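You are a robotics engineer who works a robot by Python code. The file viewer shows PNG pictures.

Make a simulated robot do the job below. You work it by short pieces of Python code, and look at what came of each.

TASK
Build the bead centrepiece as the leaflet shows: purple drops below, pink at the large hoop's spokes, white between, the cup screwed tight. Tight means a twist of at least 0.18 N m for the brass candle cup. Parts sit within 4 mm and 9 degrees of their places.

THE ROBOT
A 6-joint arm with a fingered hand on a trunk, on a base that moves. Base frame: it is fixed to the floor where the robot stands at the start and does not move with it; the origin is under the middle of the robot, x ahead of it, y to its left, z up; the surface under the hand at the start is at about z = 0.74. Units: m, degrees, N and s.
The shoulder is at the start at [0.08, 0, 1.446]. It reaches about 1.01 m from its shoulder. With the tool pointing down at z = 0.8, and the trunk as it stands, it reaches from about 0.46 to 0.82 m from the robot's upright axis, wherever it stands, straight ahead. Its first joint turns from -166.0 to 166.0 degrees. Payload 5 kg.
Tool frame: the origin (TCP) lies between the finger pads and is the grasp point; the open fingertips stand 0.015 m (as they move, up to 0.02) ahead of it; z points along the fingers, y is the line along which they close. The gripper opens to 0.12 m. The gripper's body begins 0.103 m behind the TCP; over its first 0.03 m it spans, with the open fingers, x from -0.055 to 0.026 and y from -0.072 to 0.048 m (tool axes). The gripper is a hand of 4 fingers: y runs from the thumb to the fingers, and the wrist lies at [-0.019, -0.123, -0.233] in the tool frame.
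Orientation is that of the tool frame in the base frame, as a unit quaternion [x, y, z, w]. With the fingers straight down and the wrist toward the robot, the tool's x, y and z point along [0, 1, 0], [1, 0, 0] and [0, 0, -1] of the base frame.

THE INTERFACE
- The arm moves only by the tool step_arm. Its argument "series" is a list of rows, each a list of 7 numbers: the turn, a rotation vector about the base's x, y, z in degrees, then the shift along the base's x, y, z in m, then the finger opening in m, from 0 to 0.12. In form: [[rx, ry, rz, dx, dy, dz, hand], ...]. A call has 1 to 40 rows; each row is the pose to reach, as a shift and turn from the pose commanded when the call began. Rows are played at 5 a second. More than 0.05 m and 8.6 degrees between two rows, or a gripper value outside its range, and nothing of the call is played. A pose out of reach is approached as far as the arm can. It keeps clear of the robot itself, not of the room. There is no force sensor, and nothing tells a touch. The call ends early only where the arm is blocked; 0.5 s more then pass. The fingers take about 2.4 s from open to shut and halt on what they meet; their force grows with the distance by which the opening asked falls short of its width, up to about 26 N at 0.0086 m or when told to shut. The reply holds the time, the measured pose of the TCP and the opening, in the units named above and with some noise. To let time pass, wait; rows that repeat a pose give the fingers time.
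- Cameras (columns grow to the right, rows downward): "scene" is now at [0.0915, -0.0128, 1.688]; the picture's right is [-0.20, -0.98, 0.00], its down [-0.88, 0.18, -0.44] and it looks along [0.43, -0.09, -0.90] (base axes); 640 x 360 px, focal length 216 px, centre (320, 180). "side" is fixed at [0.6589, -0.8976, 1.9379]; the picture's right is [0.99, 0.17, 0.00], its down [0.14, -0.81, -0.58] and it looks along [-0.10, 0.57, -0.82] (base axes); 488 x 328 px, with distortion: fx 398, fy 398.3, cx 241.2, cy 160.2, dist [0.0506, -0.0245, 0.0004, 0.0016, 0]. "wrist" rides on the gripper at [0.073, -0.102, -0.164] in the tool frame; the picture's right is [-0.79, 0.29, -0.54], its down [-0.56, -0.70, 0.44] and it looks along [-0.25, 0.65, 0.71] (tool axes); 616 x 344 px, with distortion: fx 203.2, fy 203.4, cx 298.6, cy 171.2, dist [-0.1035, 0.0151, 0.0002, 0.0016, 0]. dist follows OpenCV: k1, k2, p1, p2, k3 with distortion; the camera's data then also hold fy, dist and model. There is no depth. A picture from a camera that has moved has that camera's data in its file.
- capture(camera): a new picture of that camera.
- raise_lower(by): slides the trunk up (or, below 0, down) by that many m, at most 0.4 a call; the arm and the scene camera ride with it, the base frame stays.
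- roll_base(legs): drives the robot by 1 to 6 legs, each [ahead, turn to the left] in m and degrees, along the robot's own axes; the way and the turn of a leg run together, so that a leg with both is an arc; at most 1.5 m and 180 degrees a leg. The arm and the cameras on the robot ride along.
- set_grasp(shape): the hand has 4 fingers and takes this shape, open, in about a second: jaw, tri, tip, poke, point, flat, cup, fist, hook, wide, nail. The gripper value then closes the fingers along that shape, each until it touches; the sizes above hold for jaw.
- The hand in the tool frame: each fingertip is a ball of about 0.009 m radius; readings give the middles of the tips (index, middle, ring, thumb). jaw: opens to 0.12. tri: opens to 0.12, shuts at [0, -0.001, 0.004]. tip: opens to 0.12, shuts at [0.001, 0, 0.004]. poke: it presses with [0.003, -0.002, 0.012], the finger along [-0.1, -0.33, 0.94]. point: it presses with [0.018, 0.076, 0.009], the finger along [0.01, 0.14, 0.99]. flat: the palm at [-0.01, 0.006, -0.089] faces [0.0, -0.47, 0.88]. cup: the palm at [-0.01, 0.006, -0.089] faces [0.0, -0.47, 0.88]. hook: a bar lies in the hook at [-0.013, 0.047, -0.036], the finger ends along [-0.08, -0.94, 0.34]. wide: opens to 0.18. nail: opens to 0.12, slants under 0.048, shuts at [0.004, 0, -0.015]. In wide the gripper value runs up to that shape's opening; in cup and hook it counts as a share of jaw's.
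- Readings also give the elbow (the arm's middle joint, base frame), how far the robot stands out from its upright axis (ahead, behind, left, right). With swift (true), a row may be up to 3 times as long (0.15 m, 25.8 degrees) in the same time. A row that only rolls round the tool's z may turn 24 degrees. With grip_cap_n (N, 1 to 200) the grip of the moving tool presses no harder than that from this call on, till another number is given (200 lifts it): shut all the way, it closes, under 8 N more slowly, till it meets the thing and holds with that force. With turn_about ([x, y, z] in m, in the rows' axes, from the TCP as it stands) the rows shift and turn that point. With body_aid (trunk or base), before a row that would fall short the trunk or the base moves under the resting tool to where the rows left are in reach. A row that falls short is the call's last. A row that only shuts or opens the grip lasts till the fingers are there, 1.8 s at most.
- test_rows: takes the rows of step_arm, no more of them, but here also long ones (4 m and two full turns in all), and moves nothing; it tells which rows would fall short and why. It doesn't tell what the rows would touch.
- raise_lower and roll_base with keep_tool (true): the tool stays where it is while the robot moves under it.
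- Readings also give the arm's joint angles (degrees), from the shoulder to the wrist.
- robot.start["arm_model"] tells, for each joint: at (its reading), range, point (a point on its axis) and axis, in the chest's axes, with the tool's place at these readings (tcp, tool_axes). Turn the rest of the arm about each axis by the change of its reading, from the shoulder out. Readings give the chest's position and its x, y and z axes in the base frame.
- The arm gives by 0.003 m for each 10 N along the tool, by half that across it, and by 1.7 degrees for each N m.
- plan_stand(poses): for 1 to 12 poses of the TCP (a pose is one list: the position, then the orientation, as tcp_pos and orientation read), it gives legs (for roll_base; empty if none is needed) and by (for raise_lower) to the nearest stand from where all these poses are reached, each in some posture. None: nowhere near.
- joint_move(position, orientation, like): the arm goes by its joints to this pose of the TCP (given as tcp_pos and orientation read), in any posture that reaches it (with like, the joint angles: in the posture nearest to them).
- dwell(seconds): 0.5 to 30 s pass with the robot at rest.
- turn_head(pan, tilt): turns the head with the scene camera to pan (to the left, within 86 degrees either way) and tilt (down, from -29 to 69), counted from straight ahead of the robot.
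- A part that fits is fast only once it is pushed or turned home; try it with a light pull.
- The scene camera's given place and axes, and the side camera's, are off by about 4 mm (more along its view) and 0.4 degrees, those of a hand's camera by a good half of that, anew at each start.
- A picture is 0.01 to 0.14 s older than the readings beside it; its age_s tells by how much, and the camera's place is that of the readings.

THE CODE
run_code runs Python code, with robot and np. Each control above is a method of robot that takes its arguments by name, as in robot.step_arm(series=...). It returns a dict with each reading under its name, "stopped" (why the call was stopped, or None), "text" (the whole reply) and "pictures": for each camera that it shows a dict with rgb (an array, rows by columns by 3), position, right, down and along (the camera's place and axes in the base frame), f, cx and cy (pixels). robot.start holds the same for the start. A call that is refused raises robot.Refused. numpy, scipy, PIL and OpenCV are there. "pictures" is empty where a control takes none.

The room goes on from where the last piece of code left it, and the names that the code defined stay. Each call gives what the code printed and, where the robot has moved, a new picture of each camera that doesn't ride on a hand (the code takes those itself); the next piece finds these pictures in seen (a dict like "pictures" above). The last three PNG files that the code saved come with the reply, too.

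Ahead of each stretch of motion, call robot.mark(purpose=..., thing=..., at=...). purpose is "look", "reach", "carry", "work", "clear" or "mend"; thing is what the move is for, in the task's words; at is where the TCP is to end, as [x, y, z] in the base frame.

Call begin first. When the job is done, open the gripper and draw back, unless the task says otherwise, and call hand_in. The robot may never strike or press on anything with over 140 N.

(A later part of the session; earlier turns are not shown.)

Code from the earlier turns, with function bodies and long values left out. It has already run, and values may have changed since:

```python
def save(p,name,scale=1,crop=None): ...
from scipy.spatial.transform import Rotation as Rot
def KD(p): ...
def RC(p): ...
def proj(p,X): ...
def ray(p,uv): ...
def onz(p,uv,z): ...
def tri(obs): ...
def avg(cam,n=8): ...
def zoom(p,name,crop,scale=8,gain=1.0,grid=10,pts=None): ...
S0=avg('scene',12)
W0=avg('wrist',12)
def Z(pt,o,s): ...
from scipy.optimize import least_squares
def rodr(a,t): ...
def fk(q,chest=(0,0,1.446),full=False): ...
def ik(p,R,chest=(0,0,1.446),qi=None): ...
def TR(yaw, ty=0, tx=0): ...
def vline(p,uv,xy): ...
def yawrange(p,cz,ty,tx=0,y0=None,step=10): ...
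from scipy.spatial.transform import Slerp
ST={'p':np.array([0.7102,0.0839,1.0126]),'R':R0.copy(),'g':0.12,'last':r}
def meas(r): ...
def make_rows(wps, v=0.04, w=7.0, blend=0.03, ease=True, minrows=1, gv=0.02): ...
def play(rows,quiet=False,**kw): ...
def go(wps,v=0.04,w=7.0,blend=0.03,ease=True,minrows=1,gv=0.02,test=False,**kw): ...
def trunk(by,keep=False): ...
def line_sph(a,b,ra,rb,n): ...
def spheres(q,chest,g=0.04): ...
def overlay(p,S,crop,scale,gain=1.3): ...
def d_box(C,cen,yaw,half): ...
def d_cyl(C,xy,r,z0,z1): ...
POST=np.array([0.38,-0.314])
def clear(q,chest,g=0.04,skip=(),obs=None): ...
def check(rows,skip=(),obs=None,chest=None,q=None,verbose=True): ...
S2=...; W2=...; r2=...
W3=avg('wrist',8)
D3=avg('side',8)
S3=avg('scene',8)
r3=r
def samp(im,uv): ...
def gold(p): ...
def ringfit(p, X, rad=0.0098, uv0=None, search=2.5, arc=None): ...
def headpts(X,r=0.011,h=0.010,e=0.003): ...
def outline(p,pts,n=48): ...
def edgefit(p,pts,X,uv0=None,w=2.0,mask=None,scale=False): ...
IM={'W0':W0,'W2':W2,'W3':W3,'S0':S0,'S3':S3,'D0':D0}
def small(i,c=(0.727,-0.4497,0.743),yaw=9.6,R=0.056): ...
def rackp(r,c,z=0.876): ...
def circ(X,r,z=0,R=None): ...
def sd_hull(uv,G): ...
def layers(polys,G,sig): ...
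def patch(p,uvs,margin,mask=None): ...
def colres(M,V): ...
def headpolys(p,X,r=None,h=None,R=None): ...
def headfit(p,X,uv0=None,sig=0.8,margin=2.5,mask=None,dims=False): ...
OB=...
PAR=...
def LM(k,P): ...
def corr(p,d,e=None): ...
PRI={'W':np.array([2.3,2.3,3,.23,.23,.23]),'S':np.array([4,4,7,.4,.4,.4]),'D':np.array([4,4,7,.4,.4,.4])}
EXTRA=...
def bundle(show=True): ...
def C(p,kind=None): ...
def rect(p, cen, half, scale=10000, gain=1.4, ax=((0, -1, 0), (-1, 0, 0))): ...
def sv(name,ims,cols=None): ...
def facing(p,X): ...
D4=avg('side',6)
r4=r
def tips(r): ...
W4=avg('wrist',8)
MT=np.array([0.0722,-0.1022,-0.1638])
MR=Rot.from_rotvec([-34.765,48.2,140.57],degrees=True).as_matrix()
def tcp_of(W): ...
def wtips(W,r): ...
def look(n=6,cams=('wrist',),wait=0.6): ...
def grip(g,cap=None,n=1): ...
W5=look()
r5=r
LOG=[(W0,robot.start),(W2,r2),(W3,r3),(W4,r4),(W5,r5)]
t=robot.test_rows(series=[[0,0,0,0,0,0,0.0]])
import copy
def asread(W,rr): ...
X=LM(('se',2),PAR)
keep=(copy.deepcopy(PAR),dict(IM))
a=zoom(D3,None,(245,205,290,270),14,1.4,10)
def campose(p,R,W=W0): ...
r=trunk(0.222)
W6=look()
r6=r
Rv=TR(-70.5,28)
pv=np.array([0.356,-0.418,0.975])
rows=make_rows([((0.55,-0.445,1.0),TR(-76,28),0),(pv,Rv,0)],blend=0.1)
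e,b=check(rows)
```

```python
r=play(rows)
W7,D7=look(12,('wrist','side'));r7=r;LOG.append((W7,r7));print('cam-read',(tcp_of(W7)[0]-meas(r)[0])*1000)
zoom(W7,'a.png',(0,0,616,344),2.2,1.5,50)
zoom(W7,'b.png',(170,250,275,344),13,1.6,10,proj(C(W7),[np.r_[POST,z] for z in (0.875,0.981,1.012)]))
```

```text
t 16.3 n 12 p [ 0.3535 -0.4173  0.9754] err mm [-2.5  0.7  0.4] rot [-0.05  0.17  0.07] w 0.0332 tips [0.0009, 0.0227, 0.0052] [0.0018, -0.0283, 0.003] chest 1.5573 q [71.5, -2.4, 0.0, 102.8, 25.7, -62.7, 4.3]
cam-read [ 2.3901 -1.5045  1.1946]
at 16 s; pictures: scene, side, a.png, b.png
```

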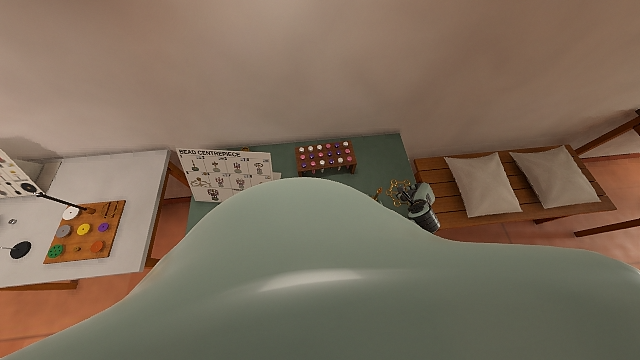

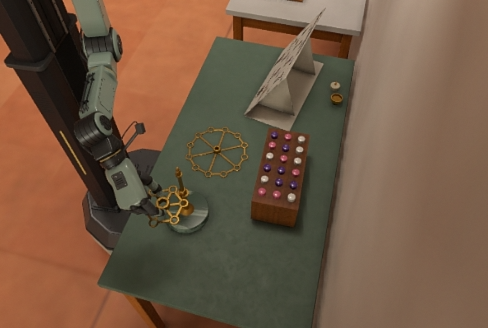

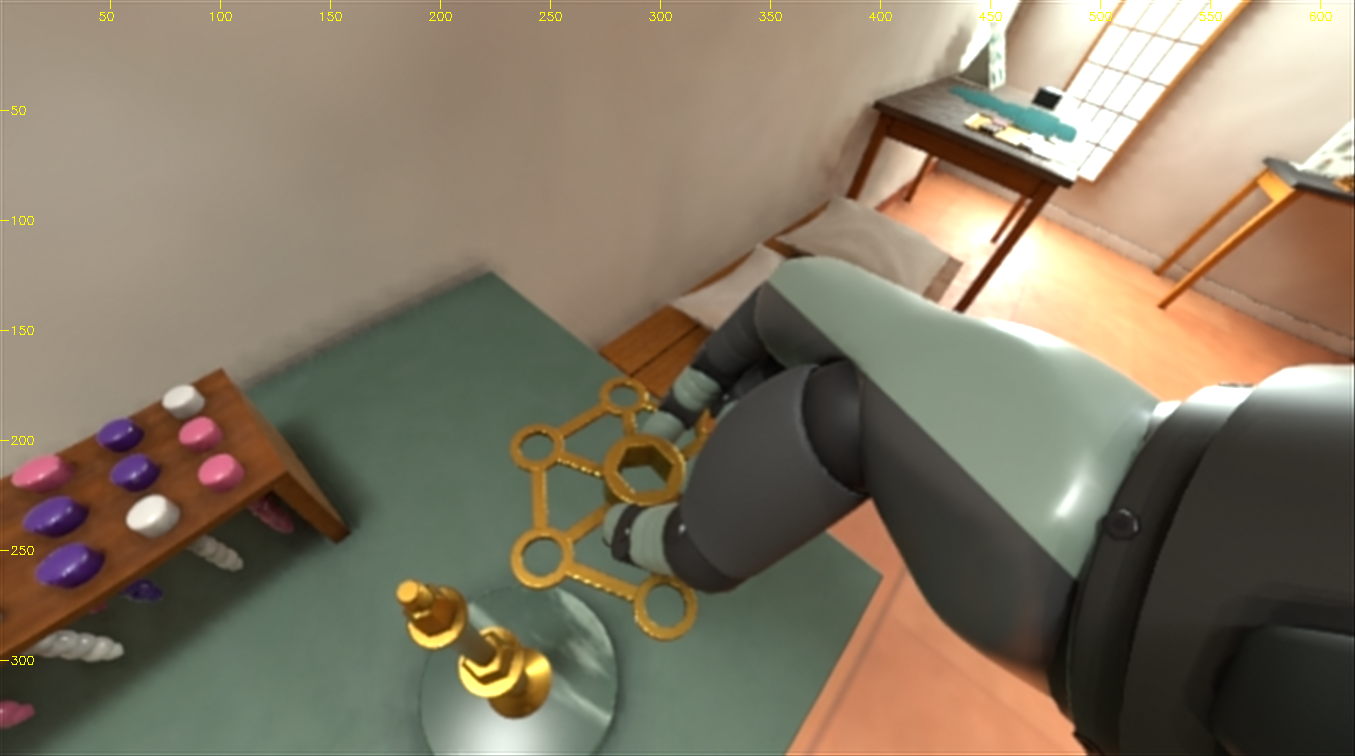

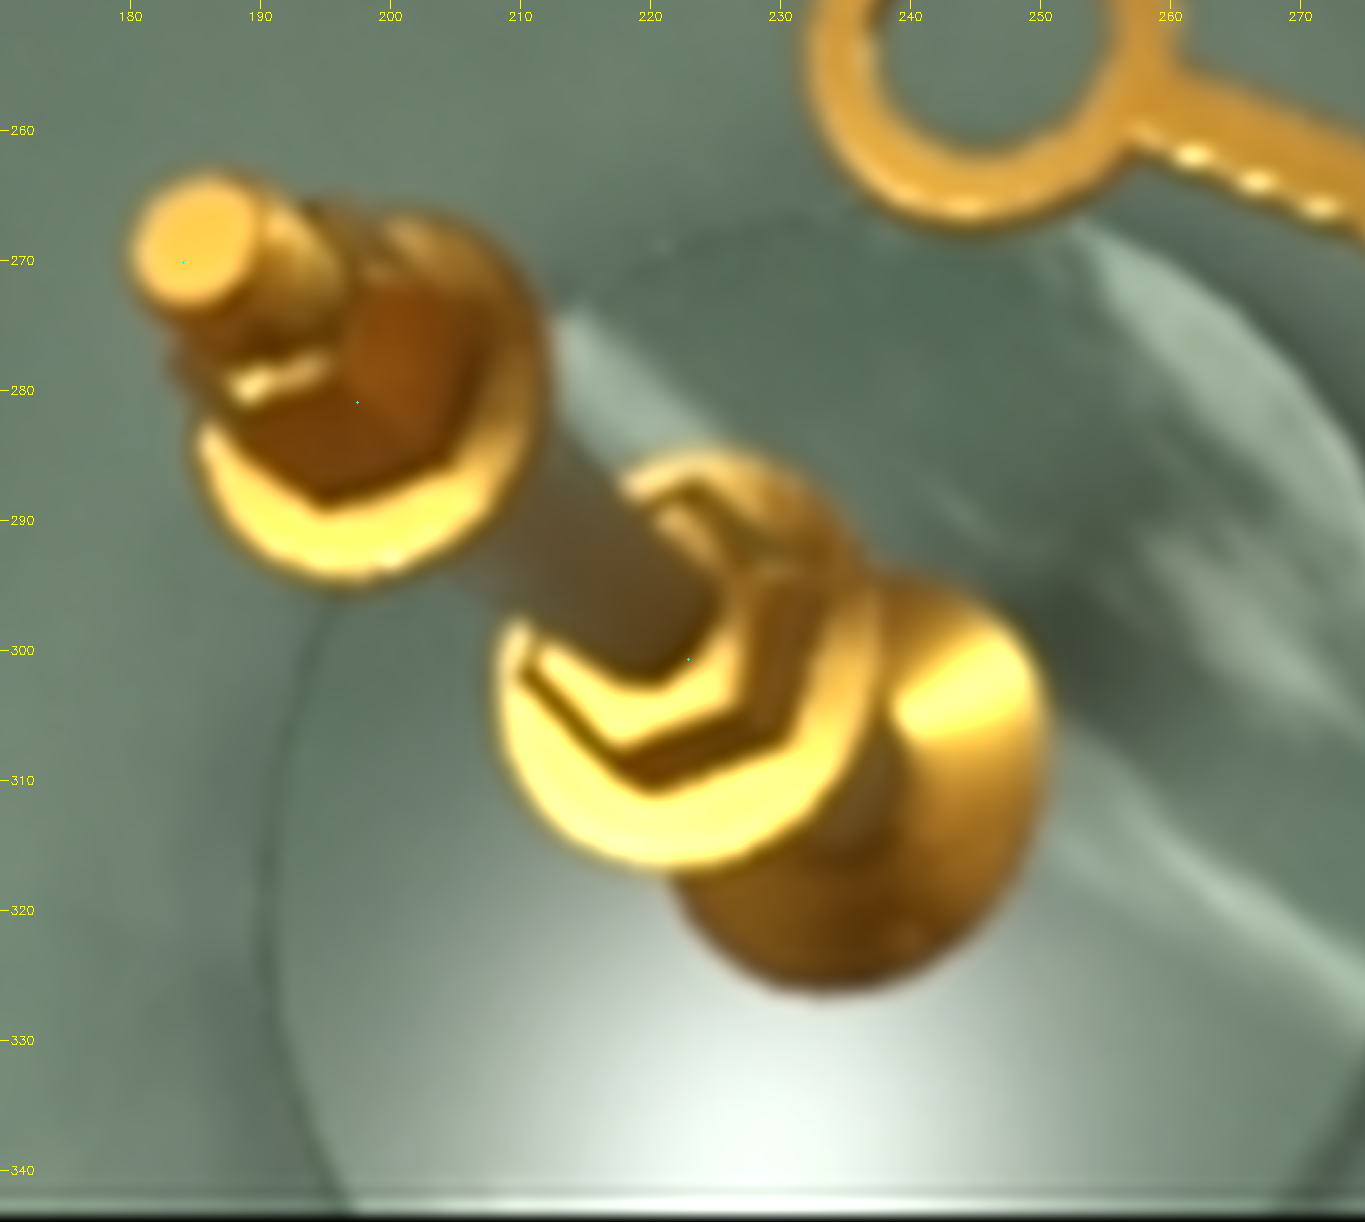

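```python
IM['W7']=W7
o7=(170,250)
for k in ((0,5),(1,5),(2,5),(0,4),(1,4),(2,4),(0,3),(1,3),(2,3)):
    X=LM(('h',)+k,PAR);u,_,O,e=headfit(W7,X,proj(C(W7),X)[0],1.0,3);OB.append(('W7',('h',)+k,u,0.25));print(k,u-proj(C(W7),X)[0],round(e,3))
def circfit(p,uvs,z):
    P=onz(p,uvs,z)[:,:2];A=np.c_[2*P,np.ones(len(P))];x=np.linalg.lstsq(A,(P**2).sum(1),rcond=None)[0];return x[:2],np.sqrt(x[2]+x[:2]@x[:2])
c1=[Z(a,o7,13) for a in [(495,680),(520,785),(590,850),(670,870),(770,845),(845,770),(880,660),(835,510),(770,462),(700,447),(640,468)]]
c2=[Z(a,o7,13) for a in [(196,455),(222,530),(280,575),(350,588),(440,562),(510,495),(548,400),(535,300),(480,232),(410,210)]]
tp=[Z(a,o7,13) for a in [(133,255),(150,200),(205,175),(250,200),(258,245),(235,290),(190,307),(148,292)]]
for nm,uvs,z in (('c1',c1,0.875),('c2',c2,0.981),('tip',tp,1.012)):
    c,rad=circfit(C(W7),uvs,z);u=proj(C(W7),np.r_[c,z])[0];print(nm,c,rad,u);OB.append(('W7',('post',nm),u,0.3))
OB.append(('W7',('pt','corner'),(492/2.2,270/2.2),0.7))
IMc=dict(IM);IMr=dict(IM);IMr.update({n:asread(IM[n],rr) for n,rr in (('W0',robot.start),('W2',r2),('W3',r3),('W4',r4),('W7',r7))})
res={}
for nm,I in (('cam',IMc),('read',IMr)):
    IM.update(I);print('---',nm);E=bundle();res[nm]=copy.deepcopy(PAR);print({k:np.round(PAR[k][:3],2) for k in PAR if k[:2]=='eW'})
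```

```text
(0, 5) [ 0.1384 -0.1971] 0.032
(1, 5) [ 0.2492 -0.1775] 0.037
(2, 5) [-0.3772 -0.9971] 0.057
(0, 4) [-0.1664 -0.111 ] 0.027
(1, 4) [ 0.0219 -0.0436] 0.041
(2, 4) [-0.0299 -0.0442] 0.064
(0, 3) [-0.2418  0.0435] 0.042
(1, 3) [-0.1444  0.036 ] 0.042
(2, 3) [-1.0792 -0.8871] 0.063
c1 [ 0.3771 -0.3195] 0.01759081018097893 [223.1108 300.3533]
c2 [ 0.3765 -0.32  ] 0.010598727998125126 [198.7057 280.3524]
tip [ 0.3773 -0.3201] 0.003251568696366099 [185.0788 268.5078]
--- cam
W [-0.6237 -0.6834 -0.5626 -0.0474  0.2556 -0.0934] +- [0.7726 0.9093 1.3876 0.0814 0.0694 0.0778]
S [ 1.4027  2.0752  1.3051 -0.6096 -0.1232 -0.2774] +- [2.1316 2.1467 2.4283 0.1324 0.1276 0.1175]
D [-0.5377  0.789   3.6897 -0.3179  0.0075 -0.1567] +- [2.6483 2.6801 2.5372 0.1072 0.1121 0.0904]
rack [ 0.6245 -0.0393  0.872  -2.5586  0.046 ] +- [0.0008 0.0007 0.0014 0.0957 0.0001]
se [ 0.7278 -0.4565  0.7425  9.8593  0.055 ] +- [0.0008 0.0008 0.0013 0.1297 0.0002]
be [ 0.4203 -0.0511  0.7425 -5.3364  0.1051] +- [0.001  0.001  0.0014 0.1615 0.0003]
post [ 0.3772 -0.3194] +- [0.0008 0.0007]
c1 [0.8755] +- [0.0019]
c2 [0.9807] +- [0.0017]
tip [1.013] +- [0.0016]
foot [0.7657] +- [0.0026]
cup [0.8425 0.2698 0.7677] +- [0.0017 0.0013 0.0026]
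candle [0.8356 0.3503 0.757 ] +- [0.0019 0.0018 0.003 ]
corner [ 0.8008 -0.6497  0.7396] +- [0.0017 0.0021 0.0016]
corner2 [0.9153 0.5355 0.74  ] +- [0.0022 0.0022 0.0016]
{'D0': 0.08, 'S0': 0.16, 'S3': 0.2, 'W0': 0.17, 'W2': 0.13, 'W3': 0.1, 'W4': 0.13, 'W7': 0.29} chi 0.253378057876079
{'eW0': array([ 0.03, -0.03, -0.06]), 'eW2': array([-0.28,  0.28, -0.23]), 'eW3': array([ 0.28, -0.54,  0.25]), 'eW4': array([0.04, 0.23, 0.  ]), 'eW7': array([-0.07,  0.04,  0.02])}
--- read
W [-1.5574 -3.1747 -1.2133 -0.0452  0.3605 -0.0204] +- [0.7728 0.9089 1.3863 0.0808 0.0692 0.0777]
S [-0.6537  2.4669 -1.6963 -0.5833 -0.0845 -0.1786] +- [2.133  2.1524 2.4281 0.1323 0.1272 0.1174]
D [-1.0418  0.4848 -1.3021 -0.3091  0.0674 -0.0575] +- [2.6531 2.6848 2.5345 0.1069 0.1119 0.09  ]
rack [ 0.6258 -0.038   0.8716 -2.6735  0.0462] +- [0.0008 0.0007 0.0014 0.0954 0.0001]
se [ 0.7287 -0.4573  0.7418  9.7259  0.0553] +- [0.0008 0.0008 0.0013 0.129  0.0002]
be [ 0.4207 -0.0494  0.7418 -5.4541  0.1056] +- [0.001  0.001  0.0014 0.1613 0.0003]
post [ 0.3769 -0.3187] +- [0.0008 0.0007]
c1 [0.8752] +- [0.0019]
c2 [0.9808] +- [0.0017]
tip [1.0133] +- [0.0016]
foot [0.7647] +- [0.0026]
cup [0.8456 0.2723 0.7668] +- [0.0017 0.0013 0.0026]
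candle [0.8387 0.3532 0.7561] +- [0.0019 0.0018 0.003 ]
corner [ 0.8019 -0.6517  0.7388] +- [0.0017 0.0021 0.0016]
corner2 [0.919  0.539  0.7393] +- [0.0022 0.0022 0.0016]
{'D0': 0.07, 'S0': 0.16, 'S3': 0.21, 'W0': 0.17, 'W2': 0.1, 'W3': 0.08, 'W4': 0.12, 'W7': 0.28} chi 0.21579335583477133
{'eW0': array([-0.02,  0.  , -0.02]), 'eW2': array([ 0.07,  0.04, -0.04]), 'eW3': array([0.11, 0.1 , 0.03]), 'eW4': array([-0.14, -0.14, -0.02]), 'eW7': array([-0.04, -0.06,  0.03])}
at 16 s; pictures: none, as the robot has not moved
```

```python
IM.update(IMc);PAR.update(copy.deepcopy(res['cam']))
cW=C(W7);pc=PAR['post']
def polar(p,uvs,z,c):
    H=onz(p,uvs,z);d=H[:,:2]-c;return np.linalg.norm(d,axis=1),np.degrees(np.arctan2(d[:,1],d[:,0]))%60
c=circfit(cW,c1,0.8755)[0];print('low base',polar(cW,[Z(a,o7,13) for a in [(517,680),(652,797),(790,742),(695,478)]],0.8755,c))
for z in (0.888,0.892,0.895): print('low top',z,polar(cW,[Z(a,o7,13) for a in [(540,652),(617,748),(728,706),(740,575),(665,512)]],z,c))
c=circfit(cW,c2,0.9807)[0];print('up base',polar(cW,[Z(a,o7,13) for a in [(325,507),(455,462),(492,335),(215,425)]],0.9807,c))
sv('a.png',[rect(cW,np.r_[pc,0.8755],0.025,12000,1.2),rect(cW,np.r_[pc,0.892],0.025,12000,1.2),rect(cW,np.r_[pc,0.9807],0.025,12000,1.2),rect(cW,np.r_[pc,0.996],0.025,12000,1.4)],2)
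# hoop in the hand
def Tm(p,R): T=np.eye(4);T[:3,:3]=R;T[:3,3]=p;return T
def Rz(a): return Rot.from_euler('z',a,degrees=True).as_matrix()
hoopT=np.linalg.inv(Tm(*tcp_of(W5)))@Tm(PAR['se'][:3],Rz(PAR['se'][3]))
def hoopfit(W,T0,idx,R=0.055,step=60,rad=0.0103,extra=None,show=None):
    cw=C(W);Tt=Tm(*tcp_of(W));Tw=Tt@T0
    L=np.array([[R*np.cos(np.radians(step*i)),R*np.sin(np.radians(step*i)),0] for i in idx])
    U=np.array([ringfit(cw,Tw[:3,:3]@l+Tw[:3,3],rad,search=2.5) for l in L])
    if extra is not None: L=np.r_[L,extra[0]];U=np.r_[U,extra[1]]
    def mk(x): return Tm(Tw[:3,3]+x[:3]*1e-3,Rot.from_rotvec(x[3:],degrees=True).as_matrix()@Tw[:3,:3])
    def f(x): T=mk(x);return np.r_[(proj(cw,L@T[:3,:3].T+T[:3,3])-U).ravel()/0.2,x[:3]/3,x[3:]/4]
    s=least_squares(f,np.zeros(6));print('hoop shift',s.x,'res',np.round(s.fun[:-6]*0.2,2),'sd',np.sqrt(np.diag(np.linalg.inv(s.jac.T@s.jac))))
    return np.linalg.inv(Tt)@mk(s.x),mk(s.x),U
T5,Tw5,U=hoopfit(W5,hoopT,(5,0,1,2))
T7,Tw7,U=hoopfit(W7,hoopT,(5,0,1,2))
print(Tw7,Rot.from_matrix(Tw7[:3,:3]).as_euler('xyz',degrees=True))
zoom(W7,'b.png',(225,160,335,300),8,1.3,10,np.r_[U,proj(cW,circ(Tw7[:3,3],0.018,0.0175,Tw7[:3,:3]))])
```

```text
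low base (array([0.0156, 0.0119, 0.0122, 0.0153]), array([48.0342,  0.6117,  3.488 , 15.9022]))
low top 0.888 (array([0.0107, 0.0095, 0.0085, 0.0077, 0.0101]), array([48.0286, 52.6309, 57.3798, 18.5169, 17.3332]))
low top 0.892 (array([0.0098, 0.0097, 0.0094, 0.008 , 0.0093]), array([51.9362, 58.3726, 58.3531, 11.6086, 12.6544]))
low top 0.895 (array([0.0092, 0.0099, 0.01  , 0.0082, 0.0088]), array([55.3531,  2.5058, 58.9722,  6.7575,  8.6221]))
up base (array([0.0065, 0.0067, 0.0074, 0.0092]), array([56.0637,  6.238 ,  8.5956, 51.8864]))
hoop shift [-0.4149  0.7617  0.7325  0.0746 -0.772  -0.0843] res [ 0.11  0.08 -0.04 -0.13 -0.01  0.2  -0.03 -0.15] sd [0.1625 0.2389 0.7361 0.4573 0.7449 0.155 ]
hoop shift [ 0.4618 -0.0451  0.1672  0.8026  0.119  -2.0594] res [ 0.04 -0.01 -0.07  0.03  0.04 -0.03 -0.01  0.01] sd [0.2023 0.229  0.7656 0.4845 0.6909 0.1506]
[[ 0.9521 -0.3059  0.0023  0.3581]
 [ 0.3059  0.952  -0.0125 -0.4159]
 [ 0.0017  0.0126  0.9999  0.9627]
 [ 0.      0.      0.      1.    ]] [ 0.7225 -0.0962 17.8112]
at 16 s; pictures: a.png, b.png
```

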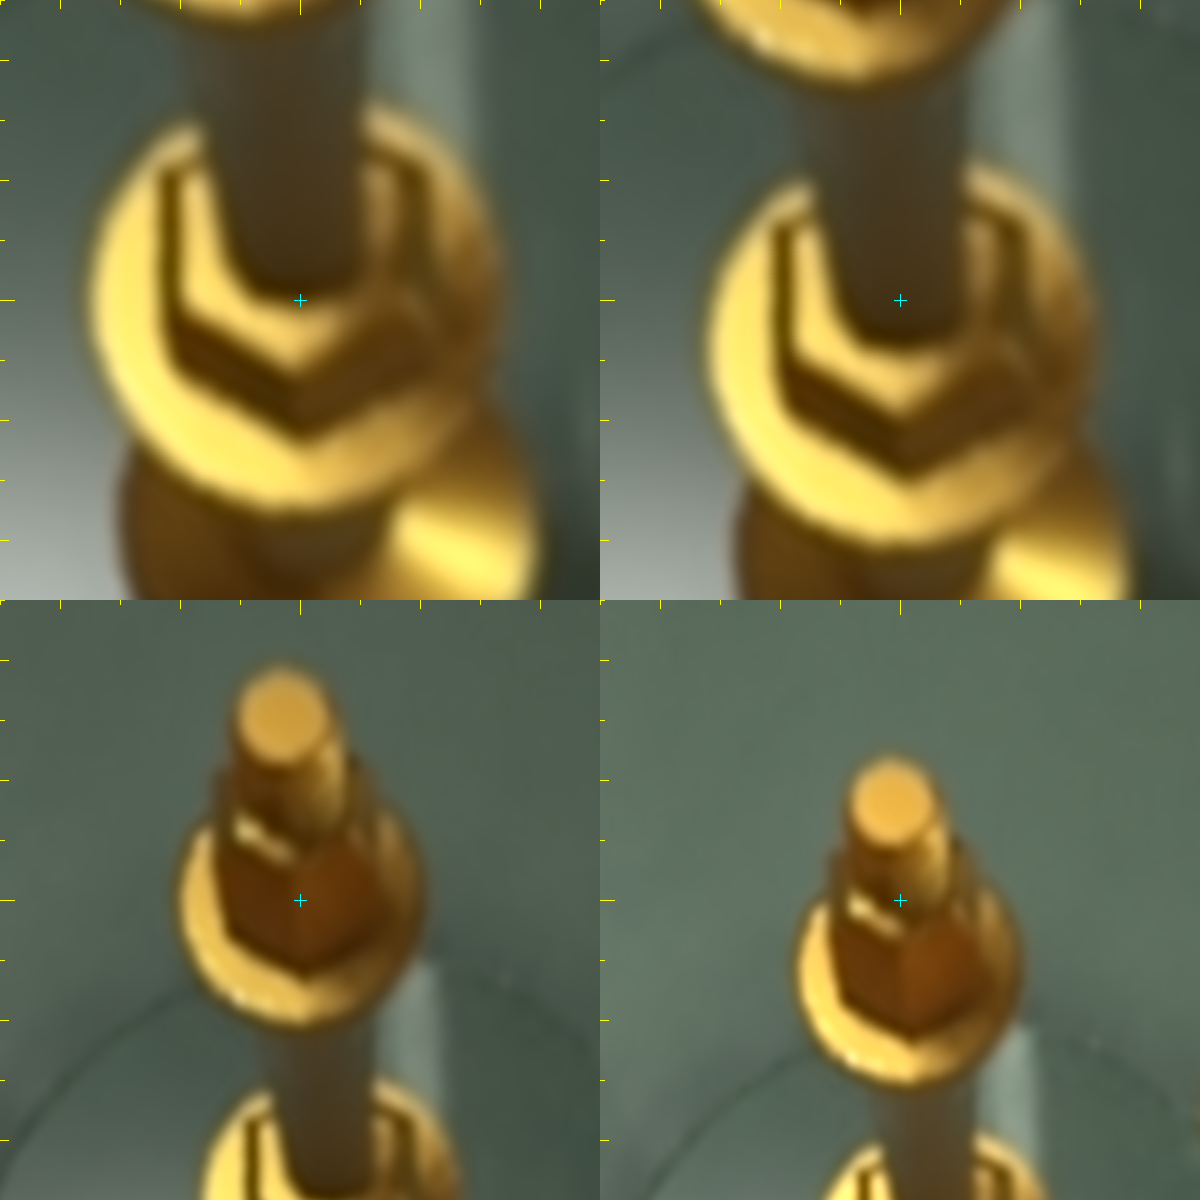

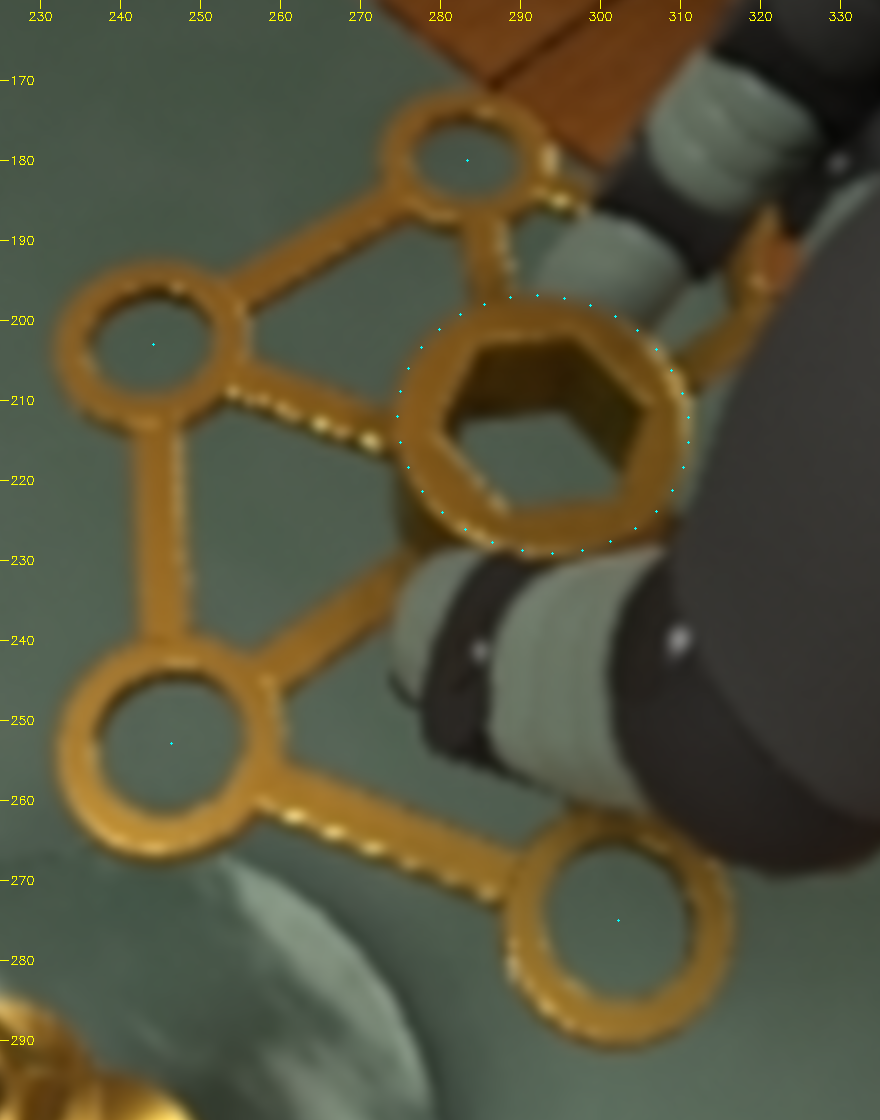

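```python
def tool_for(Tin,pos,yaw,tiltfix=1.0):
    Tw=Tm(np.array(pos,float),Rz(yaw));T=Tw@np.linalg.inv(Tin);return T[:3,3],T[:3,:3]
def resync(W):
    p,R=tcp_of(W);d=(p-ST['p'])*1000;dr=Rot.from_matrix(R@ST['R'].T).as_rotvec(degrees=True);ST['p']=p.copy();ST['R']=R.copy();return d,dr
print(resync(W7))
ph,Rh=tool_for(T7,np.r_[PAR['post'],1.024],31.2)
print(ph,Rot.from_matrix(Rh@TR(-57,28).T).as_rotvec(degrees=True))
Rm=Slerp([0,1],Rot.from_matrix([ST['R'],Rh]))(0.4).as_matrix()
rows=make_rows([((0.358,-0.412,1.052),Rm,0),(ph+[0,0,0.012],Rh,0),(ph,Rh,0)],v=0.03,blend=0.025)
e,b=check(rows,('indextip','thumbtip'))
print([np.round(ST['p']+l[3:6],3).tolist() for l in rows])
if e<1:
    r=play(rows)
    W8,D8=look(10,('wrist','side'));r8=r;LOG.append((W8,r8));print('cam-read',(tcp_of(W8)[0]-meas(r)[0])*1000,'cam-cmd',(tcp_of(W8)[0]-ST['p'])*1000)
    zoom(W8,'a.png',(0,0,616,344),2.2,1.5,50)
    T8,Tw8,U=hoopfit(W8,T7,(5,0,1,2));print(Tw8[:3,3],Rot.from_matrix(Tw8[:3,:3]).as_euler('xyz',degrees=True))
    pp=np.vstack([circ(np.r_[PAR['post'],z],rr) for z,rr in ((1.013,0.0033),(0.9807,0.0106),(0.8755,0.0176))])
    zoom(W8,'b.png',(225,160,345,320),7,1.5,10,proj(C(W8),pp))
    zoom(D8,'c.png',(140,125,220,215),12,1.3,10,proj(C(D8),[Tw8[:3,:3]@[0.055*np.cos(a),0.055*np.sin(a),0]+Tw8[:3,3] for a in np.radians(np.arange(6)*60)]))
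```

```text
(array([-0.1099, -0.8045,  1.5946]), array([0.0281, 0.1701, 0.1928]))
[ 0.3757 -0.3226  1.0379] [-0.6803 -0.1195  0.08  ]
rows 8 ik 0.0 {'post': (20, 'curl', 7), 'rack': (273, 'curl', 7), 'wall': (441, 'index', 6), 'leaflet': (485, 'cam', 7), 'table': (247, 'curl', 0)} qmin [ 67.  -8. 104.  26. -77.   1.] qmax [ 72.  -0. 120.  29. -64.   5.]
[[0.356, -0.418, 0.984], [0.357, -0.416, 1.006], [0.358, -0.413, 1.035], [0.361, -0.397, 1.05], [0.366, -0.369, 1.051], [0.372, -0.34, 1.05], [0.376, -0.323, 1.045], [0.376, -0.323, 1.038]]
t 18.3 n 8 p [ 0.375  -0.3218  1.0365] err mm [-0.7  0.8 -1.4] rot [ 0.16 -0.02 -0.18] w 0.033 tips [0.0009, 0.0227, 0.0052] [0.0024, -0.027, 0.0032] chest 1.5573 q [67.0, -8.5, 0.0, 119.0, 29.3, -75.2, 1.1]
cam-read [ 0.9355 -0.9153  1.2868] cam-cmd [ 0.2712 -0.1127 -0.1193]
hoop shift [ 0.4407  0.3607  0.5575  0.1644  0.5202 -1.5128] res [ 0.03 -0.   -0.06  0.03  0.05 -0.04 -0.01  0.02] sd [0.2505 0.198  0.7791 0.5338 0.6318 0.1482]
[ 0.3779 -0.3192  1.0244] [ 0.5187  0.2533 29.5778]
at 18 s; pictures: scene, side, a.png, b.png, c.png
```

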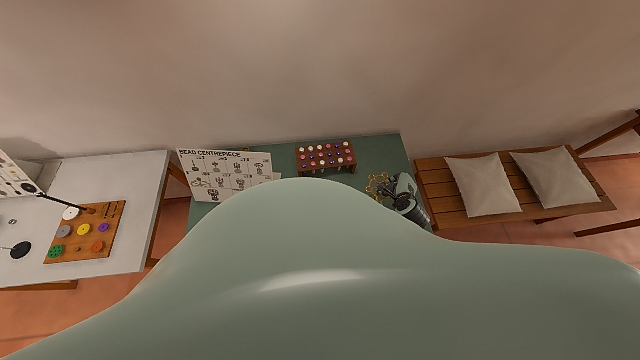

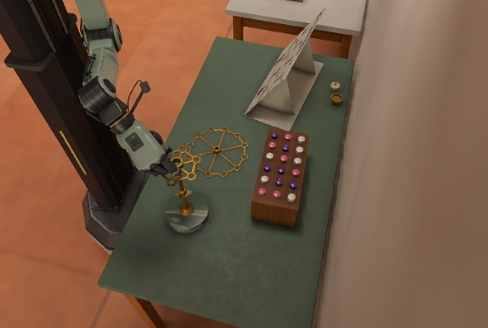

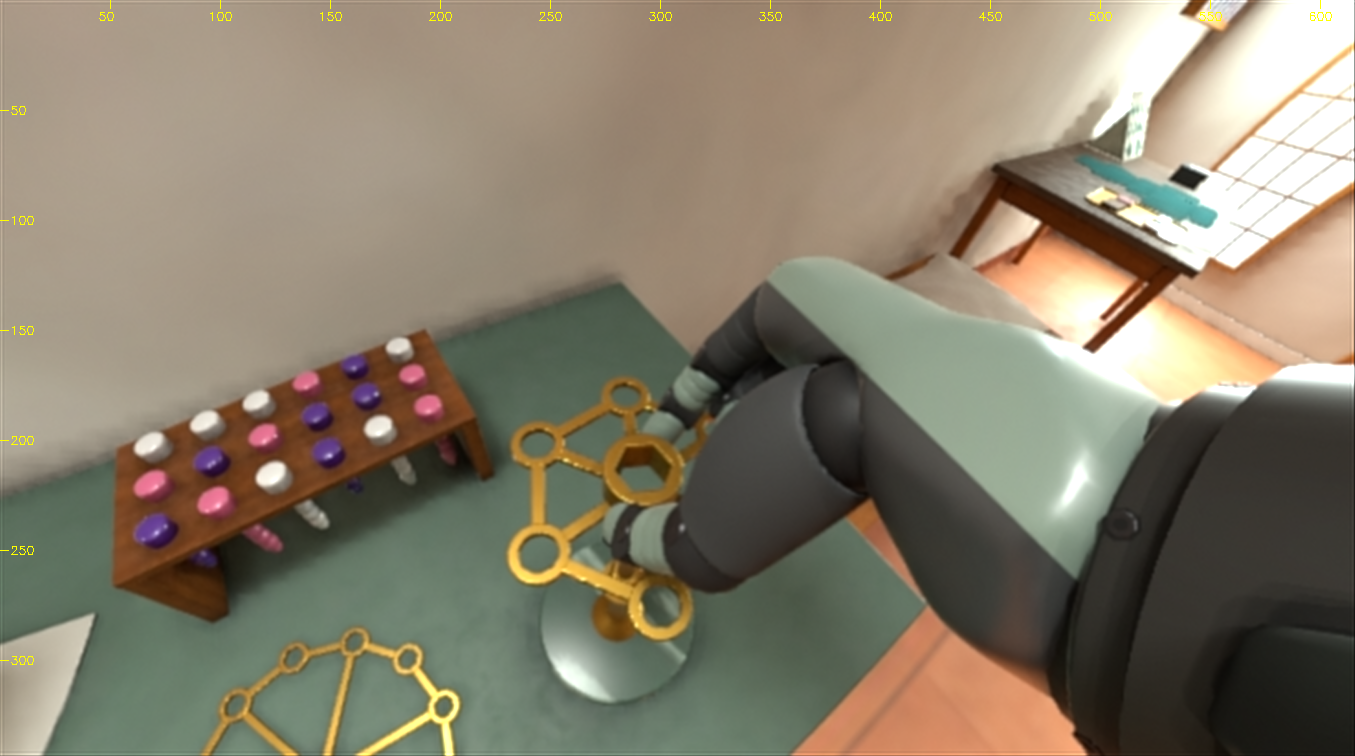

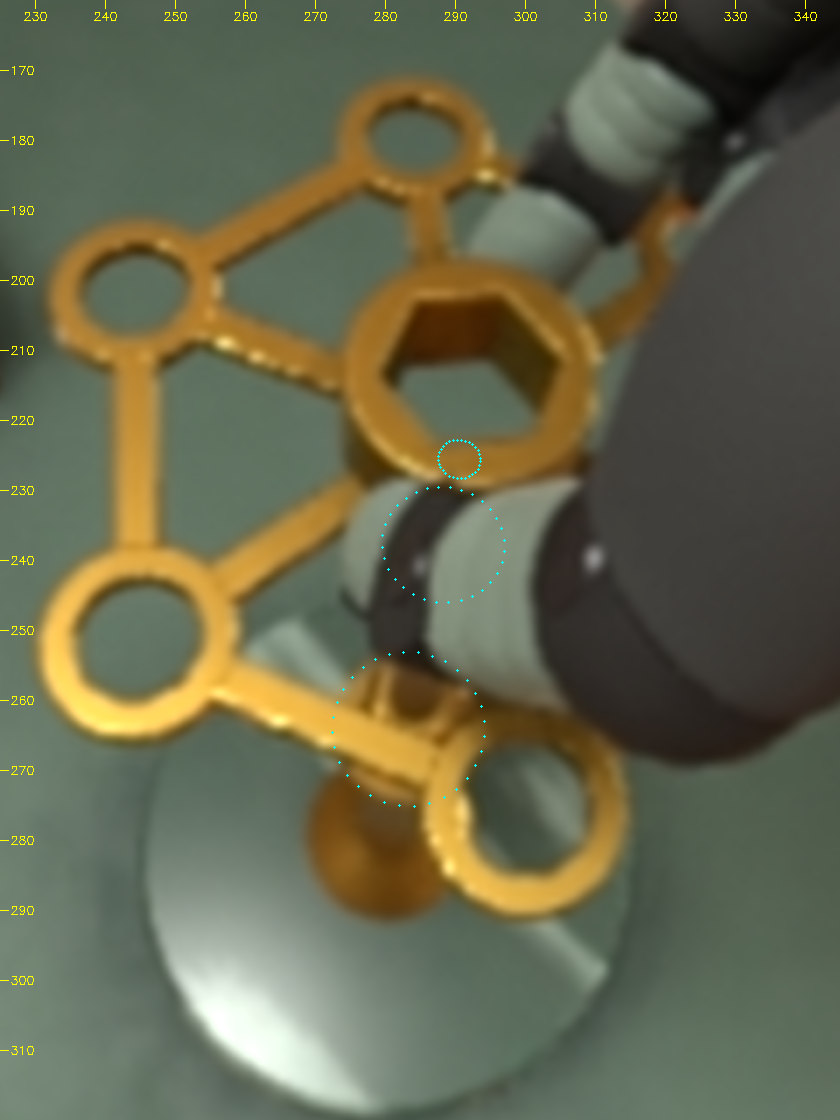

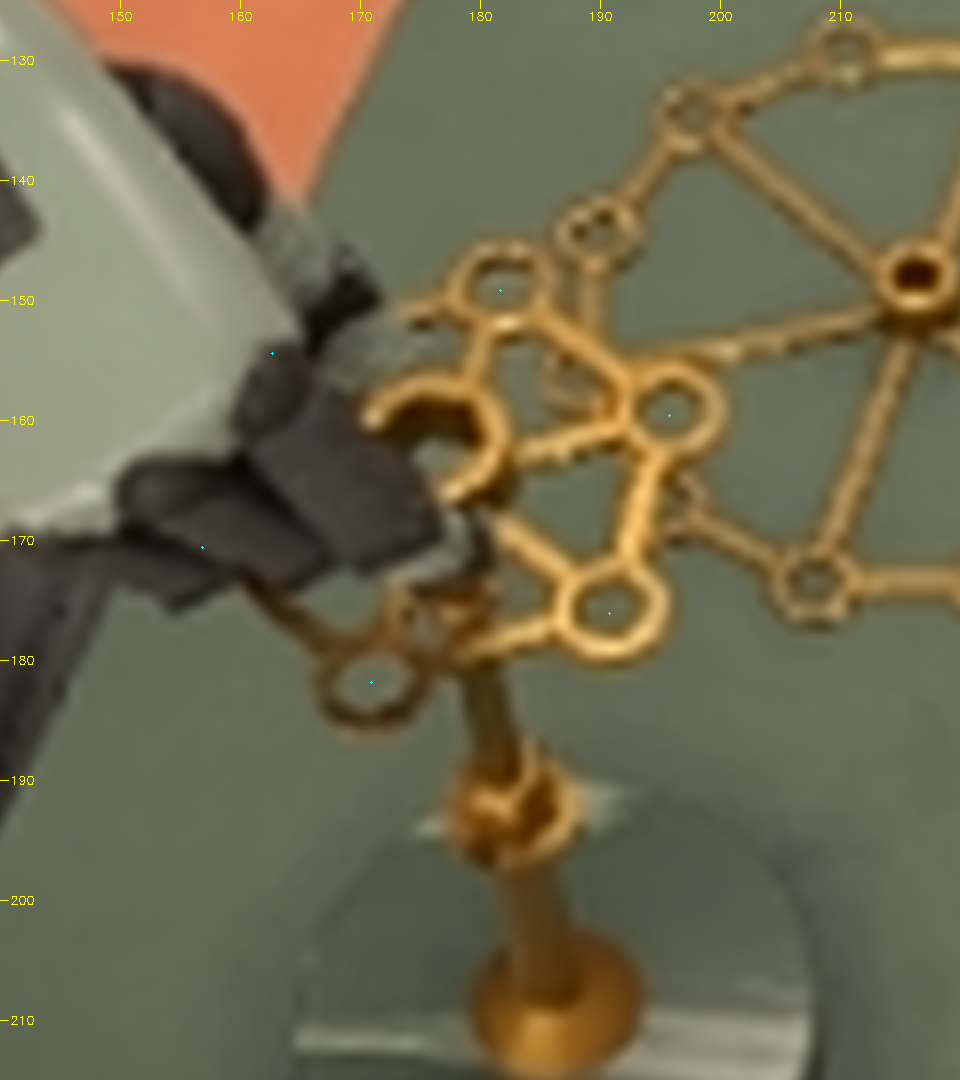

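```python
IM['W8']=W8;IM['D8']=D8
def addheads(nm,keys,sg=0.2,emax=0.055):
    for k in keys:
        X=LM(('h',)+k,PAR);u0=proj(C(IM[nm]),X)[0];u,_,O,e=headfit(IM[nm],X,u0,1.0,3)
        if e<emax and np.linalg.norm(u-u0)<2.5: OB.append((nm,('h',)+k,u,sg))
        else: print('skip',k,u-u0,e)
OB=[o for o in OB if not(o[0]=='W7' and o[1] in (('h',2,5),('h',2,3)))]
addheads('W8',[(a,b) for a in range(3) for b in range(6)])
for i in range(12):
    X=LM(('be',i),PAR);u0=proj(C(W8),X)[0]
    if u0[1]<330: u=ringfit(W8,X,0.0103,u0,2);OB.append(('W8',('be',i),u,0.2));print(i,u-u0)
for j,i in enumerate((5,0,1,2)):
    X=Tw8[:3,:3]@[0.055*np.cos(np.radians(60*i)),0.055*np.sin(np.radians(60*i)),0]+Tw8[:3,3]
    PAR['t%d'%i]=X;OB.append(('W8',('pt','t%d'%i),U[j],0.2))
    if i!=2:
        u=ringfit(D8,X,0.0103,proj(C(D8),X)[0],1);OB.append(('D8',('pt','t%d'%i),u,0.2));print('D',i,u-proj(C(D8),X)[0])
def hoopties(P):
    t=[P['t5'],P['t0'],P['t1'],P['t2']];n=np.linalg.norm
    return [(n(t[0]-t[1])-P['se'][4])/2e-4,(n(t[1]-t[2])-P['se'][4])/2e-4,(n(t[2]-t[3])-P['se'][4])/2e-4]+list((t[3]-t[0]-2*(t[2]-t[1]))/2e-4)
EXTRA.append(hoopties)
import inspect
EW=[1.2]
def bundle(show=True):
    used=sorted({o[0] for o in OB})
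    for nm in used:
        if nm[0] in 'WS': PAR.setdefault('e'+nm,np.zeros(6))
    keys=list(PAR);sz=[len(PAR[k]) for k in keys];by={nm:[o for o in OB if o[0]==nm] for nm in used}
    un=lambda x:dict(zip(keys,np.split(x,np.cumsum(sz)[:-1])))
    def f(x,parts=False):
        P=un(x);res=[];d={}
        for nm,os_ in by.items():
            c=corr(IM[nm],P[nm[0]],P.get('e'+nm));E=proj(c,[LM(o[1],P) for o in os_])-np.array([o[2] for o in os_]);d[nm]=E
            z=E/np.array([o[3] for o in os_])[:,None];res.append((z/(1+(z/2.5)**2)**0.25).ravel())
        if parts: return d
        res+=[P[k]/v for k,v in PRI.items()]+[P[k]/np.array([EW[0] if k[1]=='W' else .3]*3+[.05]*3) for k in keys if k[0]=='e']+[np.array(g(P)) for g in EXTRA]
        return np.concatenate(res)
    s=least_squares(f,np.concatenate([PAR[k] for k in keys]),x_scale='jac',max_nfev=20)
    PAR.update(un(s.x));sd=un(np.sqrt(np.diag(np.linalg.pinv(s.jac.T@s.jac))))
    if show:
        for k in keys:
            if k[0]!='e' and (show is True or k in show): print(k,PAR[k],'+-',sd[k])
        print({k:round(float(np.sqrt(np.mean(v**2))),2) for k,v in f(s.x,True).items()},'chi2',np.sum(s.fun**2))
    return f(s.x,True)
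E=bundle(('W','D','rack','se','be','post','c1','c2','tip'))
for n,rr in (('W0',robot.start),('W2',r2),('W3',r3),('W4',r4),('W7',r7),('W8',r8)):
    print(n,'fit-cam',RC(IM[n]).T@PAR['e'+n][:3],'read-cam',(meas(rr)[0]-tcp_of(IM[n])[0])*1000)
print('hoop centre',(PAR['t5']+PAR['t2'])/2,'post',PAR['post'])
```

```text
skip (2, 3) [-0.0923 -0.9147] 0.05547595595537816
skip (2, 4) [ 0.1408 -0.5834] 0.06052683292817803
0 [ 0.1607 -1.0143]
1 [ 0.3107 -1.1107]
9 [ 0.0893 -0.8893]
10 [ 0.0357 -0.8714]
11 [ 0.0893 -0.9964]
D 5 [-0.0179 -0.4804]
D 0 [ 0.0179 -0.4446]
D 1 [ 0.     -0.5375]
W [-0.9775 -1.0134 -0.1912 -0.1119  0.2643 -0.1344] +- [1.0385 1.2037 1.5162 0.0861 0.0913 0.0943]
D [-1.9242  1.6226  4.7063 -0.2966  0.0803 -0.1983] +- [2.3628 2.2169 2.9038 0.0803 0.0985 0.1005]
rack [ 0.6247 -0.0394  0.8718 -2.565   0.046 ] +- [0.0012 0.0011 0.0013 0.118  0.0001]
se [ 0.728  -0.4565  0.7427  9.866   0.0549] +- [0.0013 0.0013 0.0013 0.1489 0.0002]
be [ 0.421  -0.0516  0.7427 -5.3667  0.105 ] +- [0.0012 0.0011 0.0013 0.1419 0.0003]
post [ 0.3777 -0.3197] +- [0.0011 0.0011]
c1 [0.8751] +- [0.0019]
c2 [0.9805] +- [0.0016]
tip [1.0129] +- [0.0016]
{'D0': 0.08, 'D8': 0.06, 'S0': 0.16, 'S3': 0.21, 'W0': 0.17, 'W2': 0.13, 'W3': 0.05, 'W4': 0.11, 'W7': 0.15, 'W8': 0.17} chi2 79.36361136331666
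W0 fit-cam [0.0871 0.0845 0.4054] read-cam [ 0.1285  0.1225 -0.0739]
W2 fit-cam [0.3793 0.7967 0.0706] read-cam [-0.0536  1.9666 -0.2654]
W3 fit-cam [ 0.0577 -1.1935  0.4411] read-cam [-0.4059 -0.0944  0.3307]
W4 fit-cam [-0.1424  0.0041 -0.4121] read-cam [-0.8507  0.6095 -2.8757]
W7 fit-cam [-0.0491 -0.0842  0.1594] read-cam [-2.3901  1.5045 -1.1946]
W8 fit-cam [-0.0228  0.5526 -0.4881] read-cam [-0.9355  0.9153 -1.2868]
hoop centre [ 0.3778 -0.3183  1.0246] post [ 0.3777 -0.3197]
at 18 s; pictures: none, as the robot has not moved
```

```python
def about(pt,dyaw=0,shift=(0,0,0),rv=None):
    Rd=Rz(dyaw) if rv is None else Rz(dyaw)@Rot.from_rotvec(rv,degrees=True).as_matrix()
    return np.array(pt)+Rd@(ST['p']-pt)+shift,Rd@ST['R']
p1,R1=about(Tw8[:3,3],2.0,(-0.0002,-0.0011,0.9885-1.0245),(-0.3,-0.1,0))
r=go([(p1,R1,0)],v=0.012)
W9,D9=look(10,('wrist','side'));r9=r;LOG.append((W9,r9));print('cam-read',(tcp_of(W9)[0]-meas(r)[0])*1000,'cam-cmd',(tcp_of(W9)[0]-ST['p'])*1000)
T9,Tw9,U=hoopfit(W9,T8,(5,0,1,2));print(Tw9[:3,3],Rot.from_matrix(Tw9[:3,:3]).as_euler('xyz',degrees=True))
pp=np.vstack([circ(np.r_[PAR['post'],z],rr)[::2] for z,rr in ((1.013,0.0033),(0.9805,0.0106))])
zoom(W9,'b.png',(268,185,318,240),20,1.6,10,proj(C(W9),pp))
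zoom(D9,'c.png',(160,150,205,195),22,1.3,10,proj(C(D9),[Tw9[:3,:3]@[0.055*np.cos(a),0.055*np.sin(a),0]+Tw9[:3,3] for a in np.radians(np.arange(6)*60)]))
```

```text
t 20.0 n 6 p [ 0.3766 -0.3235  1.0019] err mm [ 1.   0.2 -0. ] rot [-0.03 -0.1   0.04] w 0.0309 tips [0.0008, 0.0216, 0.0052] [0.0013, -0.0262, 0.0027] chest 1.5573 q [67.7, -8.6, 0.0, 112.9, 31.8, -70.8, -5.0]
cam-read [-0.6305 -1.0272 -0.4611] cam-cmd [ 0.4096 -0.8171 -0.481 ]
hoop shift [-4.796   2.4325 11.0772  3.9704  2.8879 -3.2485] res [ 0.36  0.17 -0.54 -0.14  0.4   0.16 -0.22 -0.16] sd [0.2355 0.1757 0.6811 0.4389 0.4993 0.1303]
[ 0.373  -0.3185  0.9992] [ 5.0669  0.9217 28.4953]
at 20 s; pictures: scene, side, b.png, c.png
```

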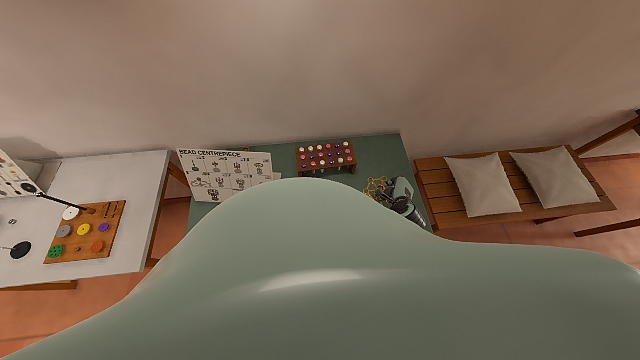

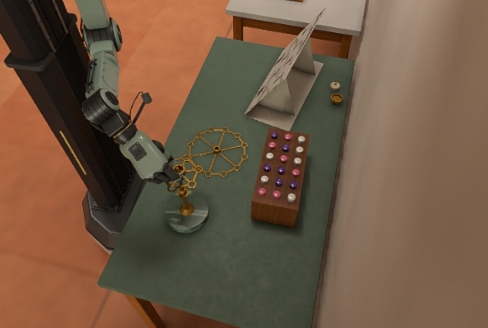

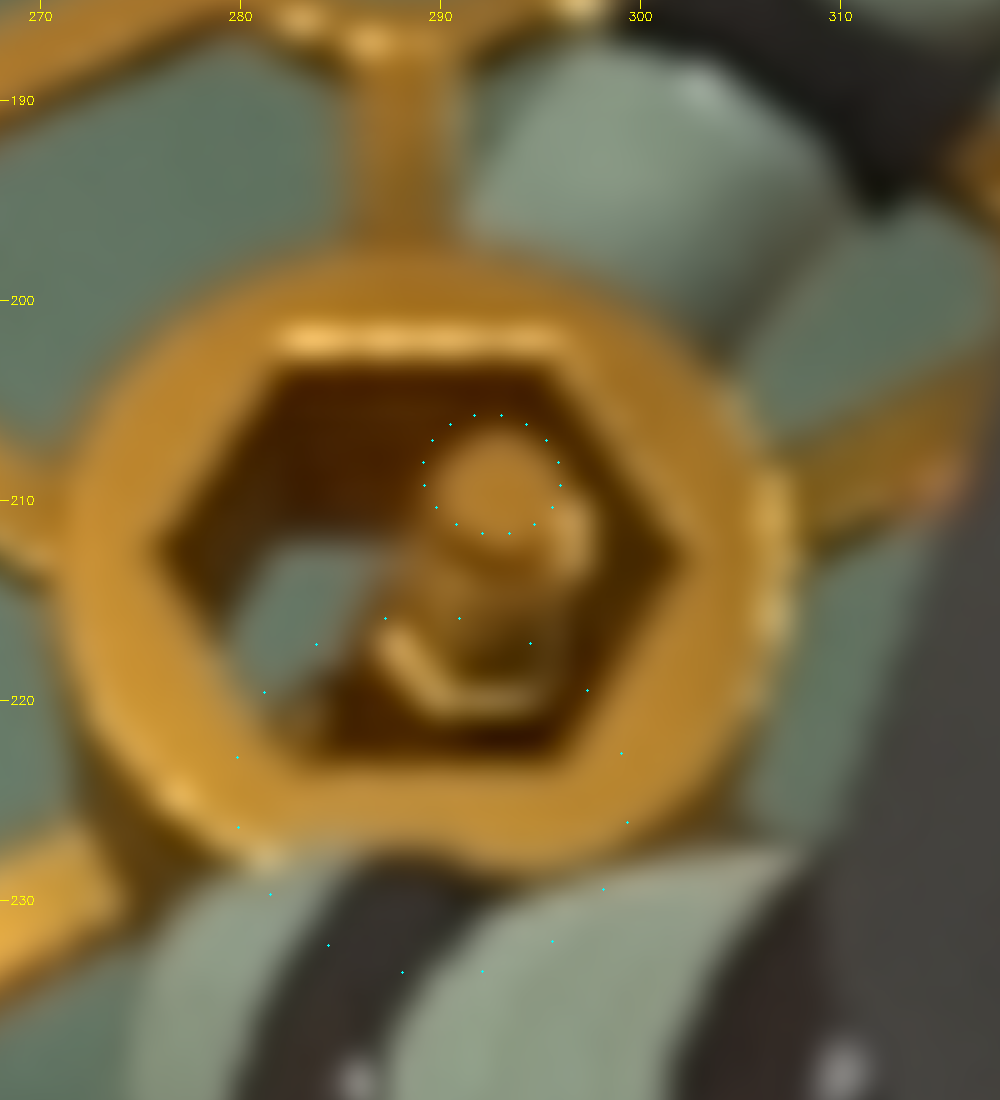

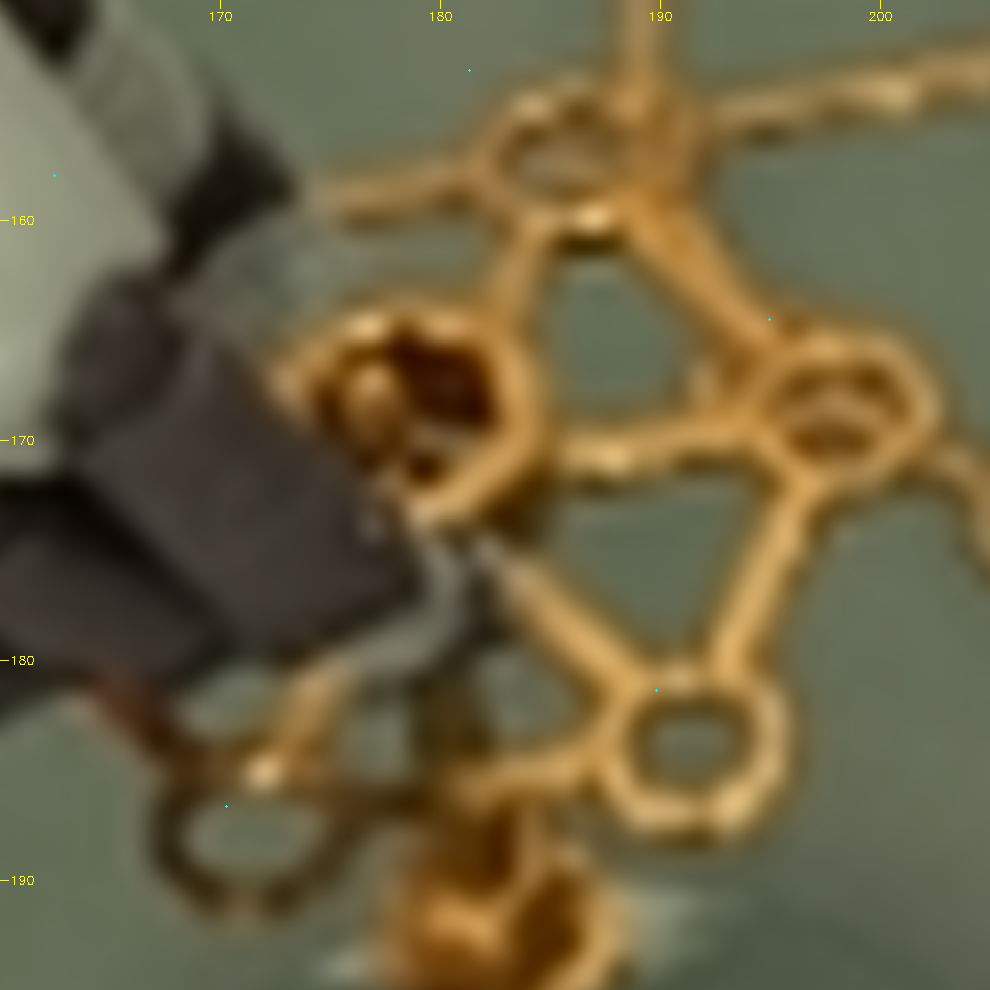

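```python
W9,D9=avg('wrist',8),avg('side',8)
zoom(W9,'a.png',(220,155,340,300),8,1.5,10)
zoom(D9,'c.png',(150,140,215,235),12,1.3,10)
```

```text
at 20 s; pictures: a.png, c.png
```

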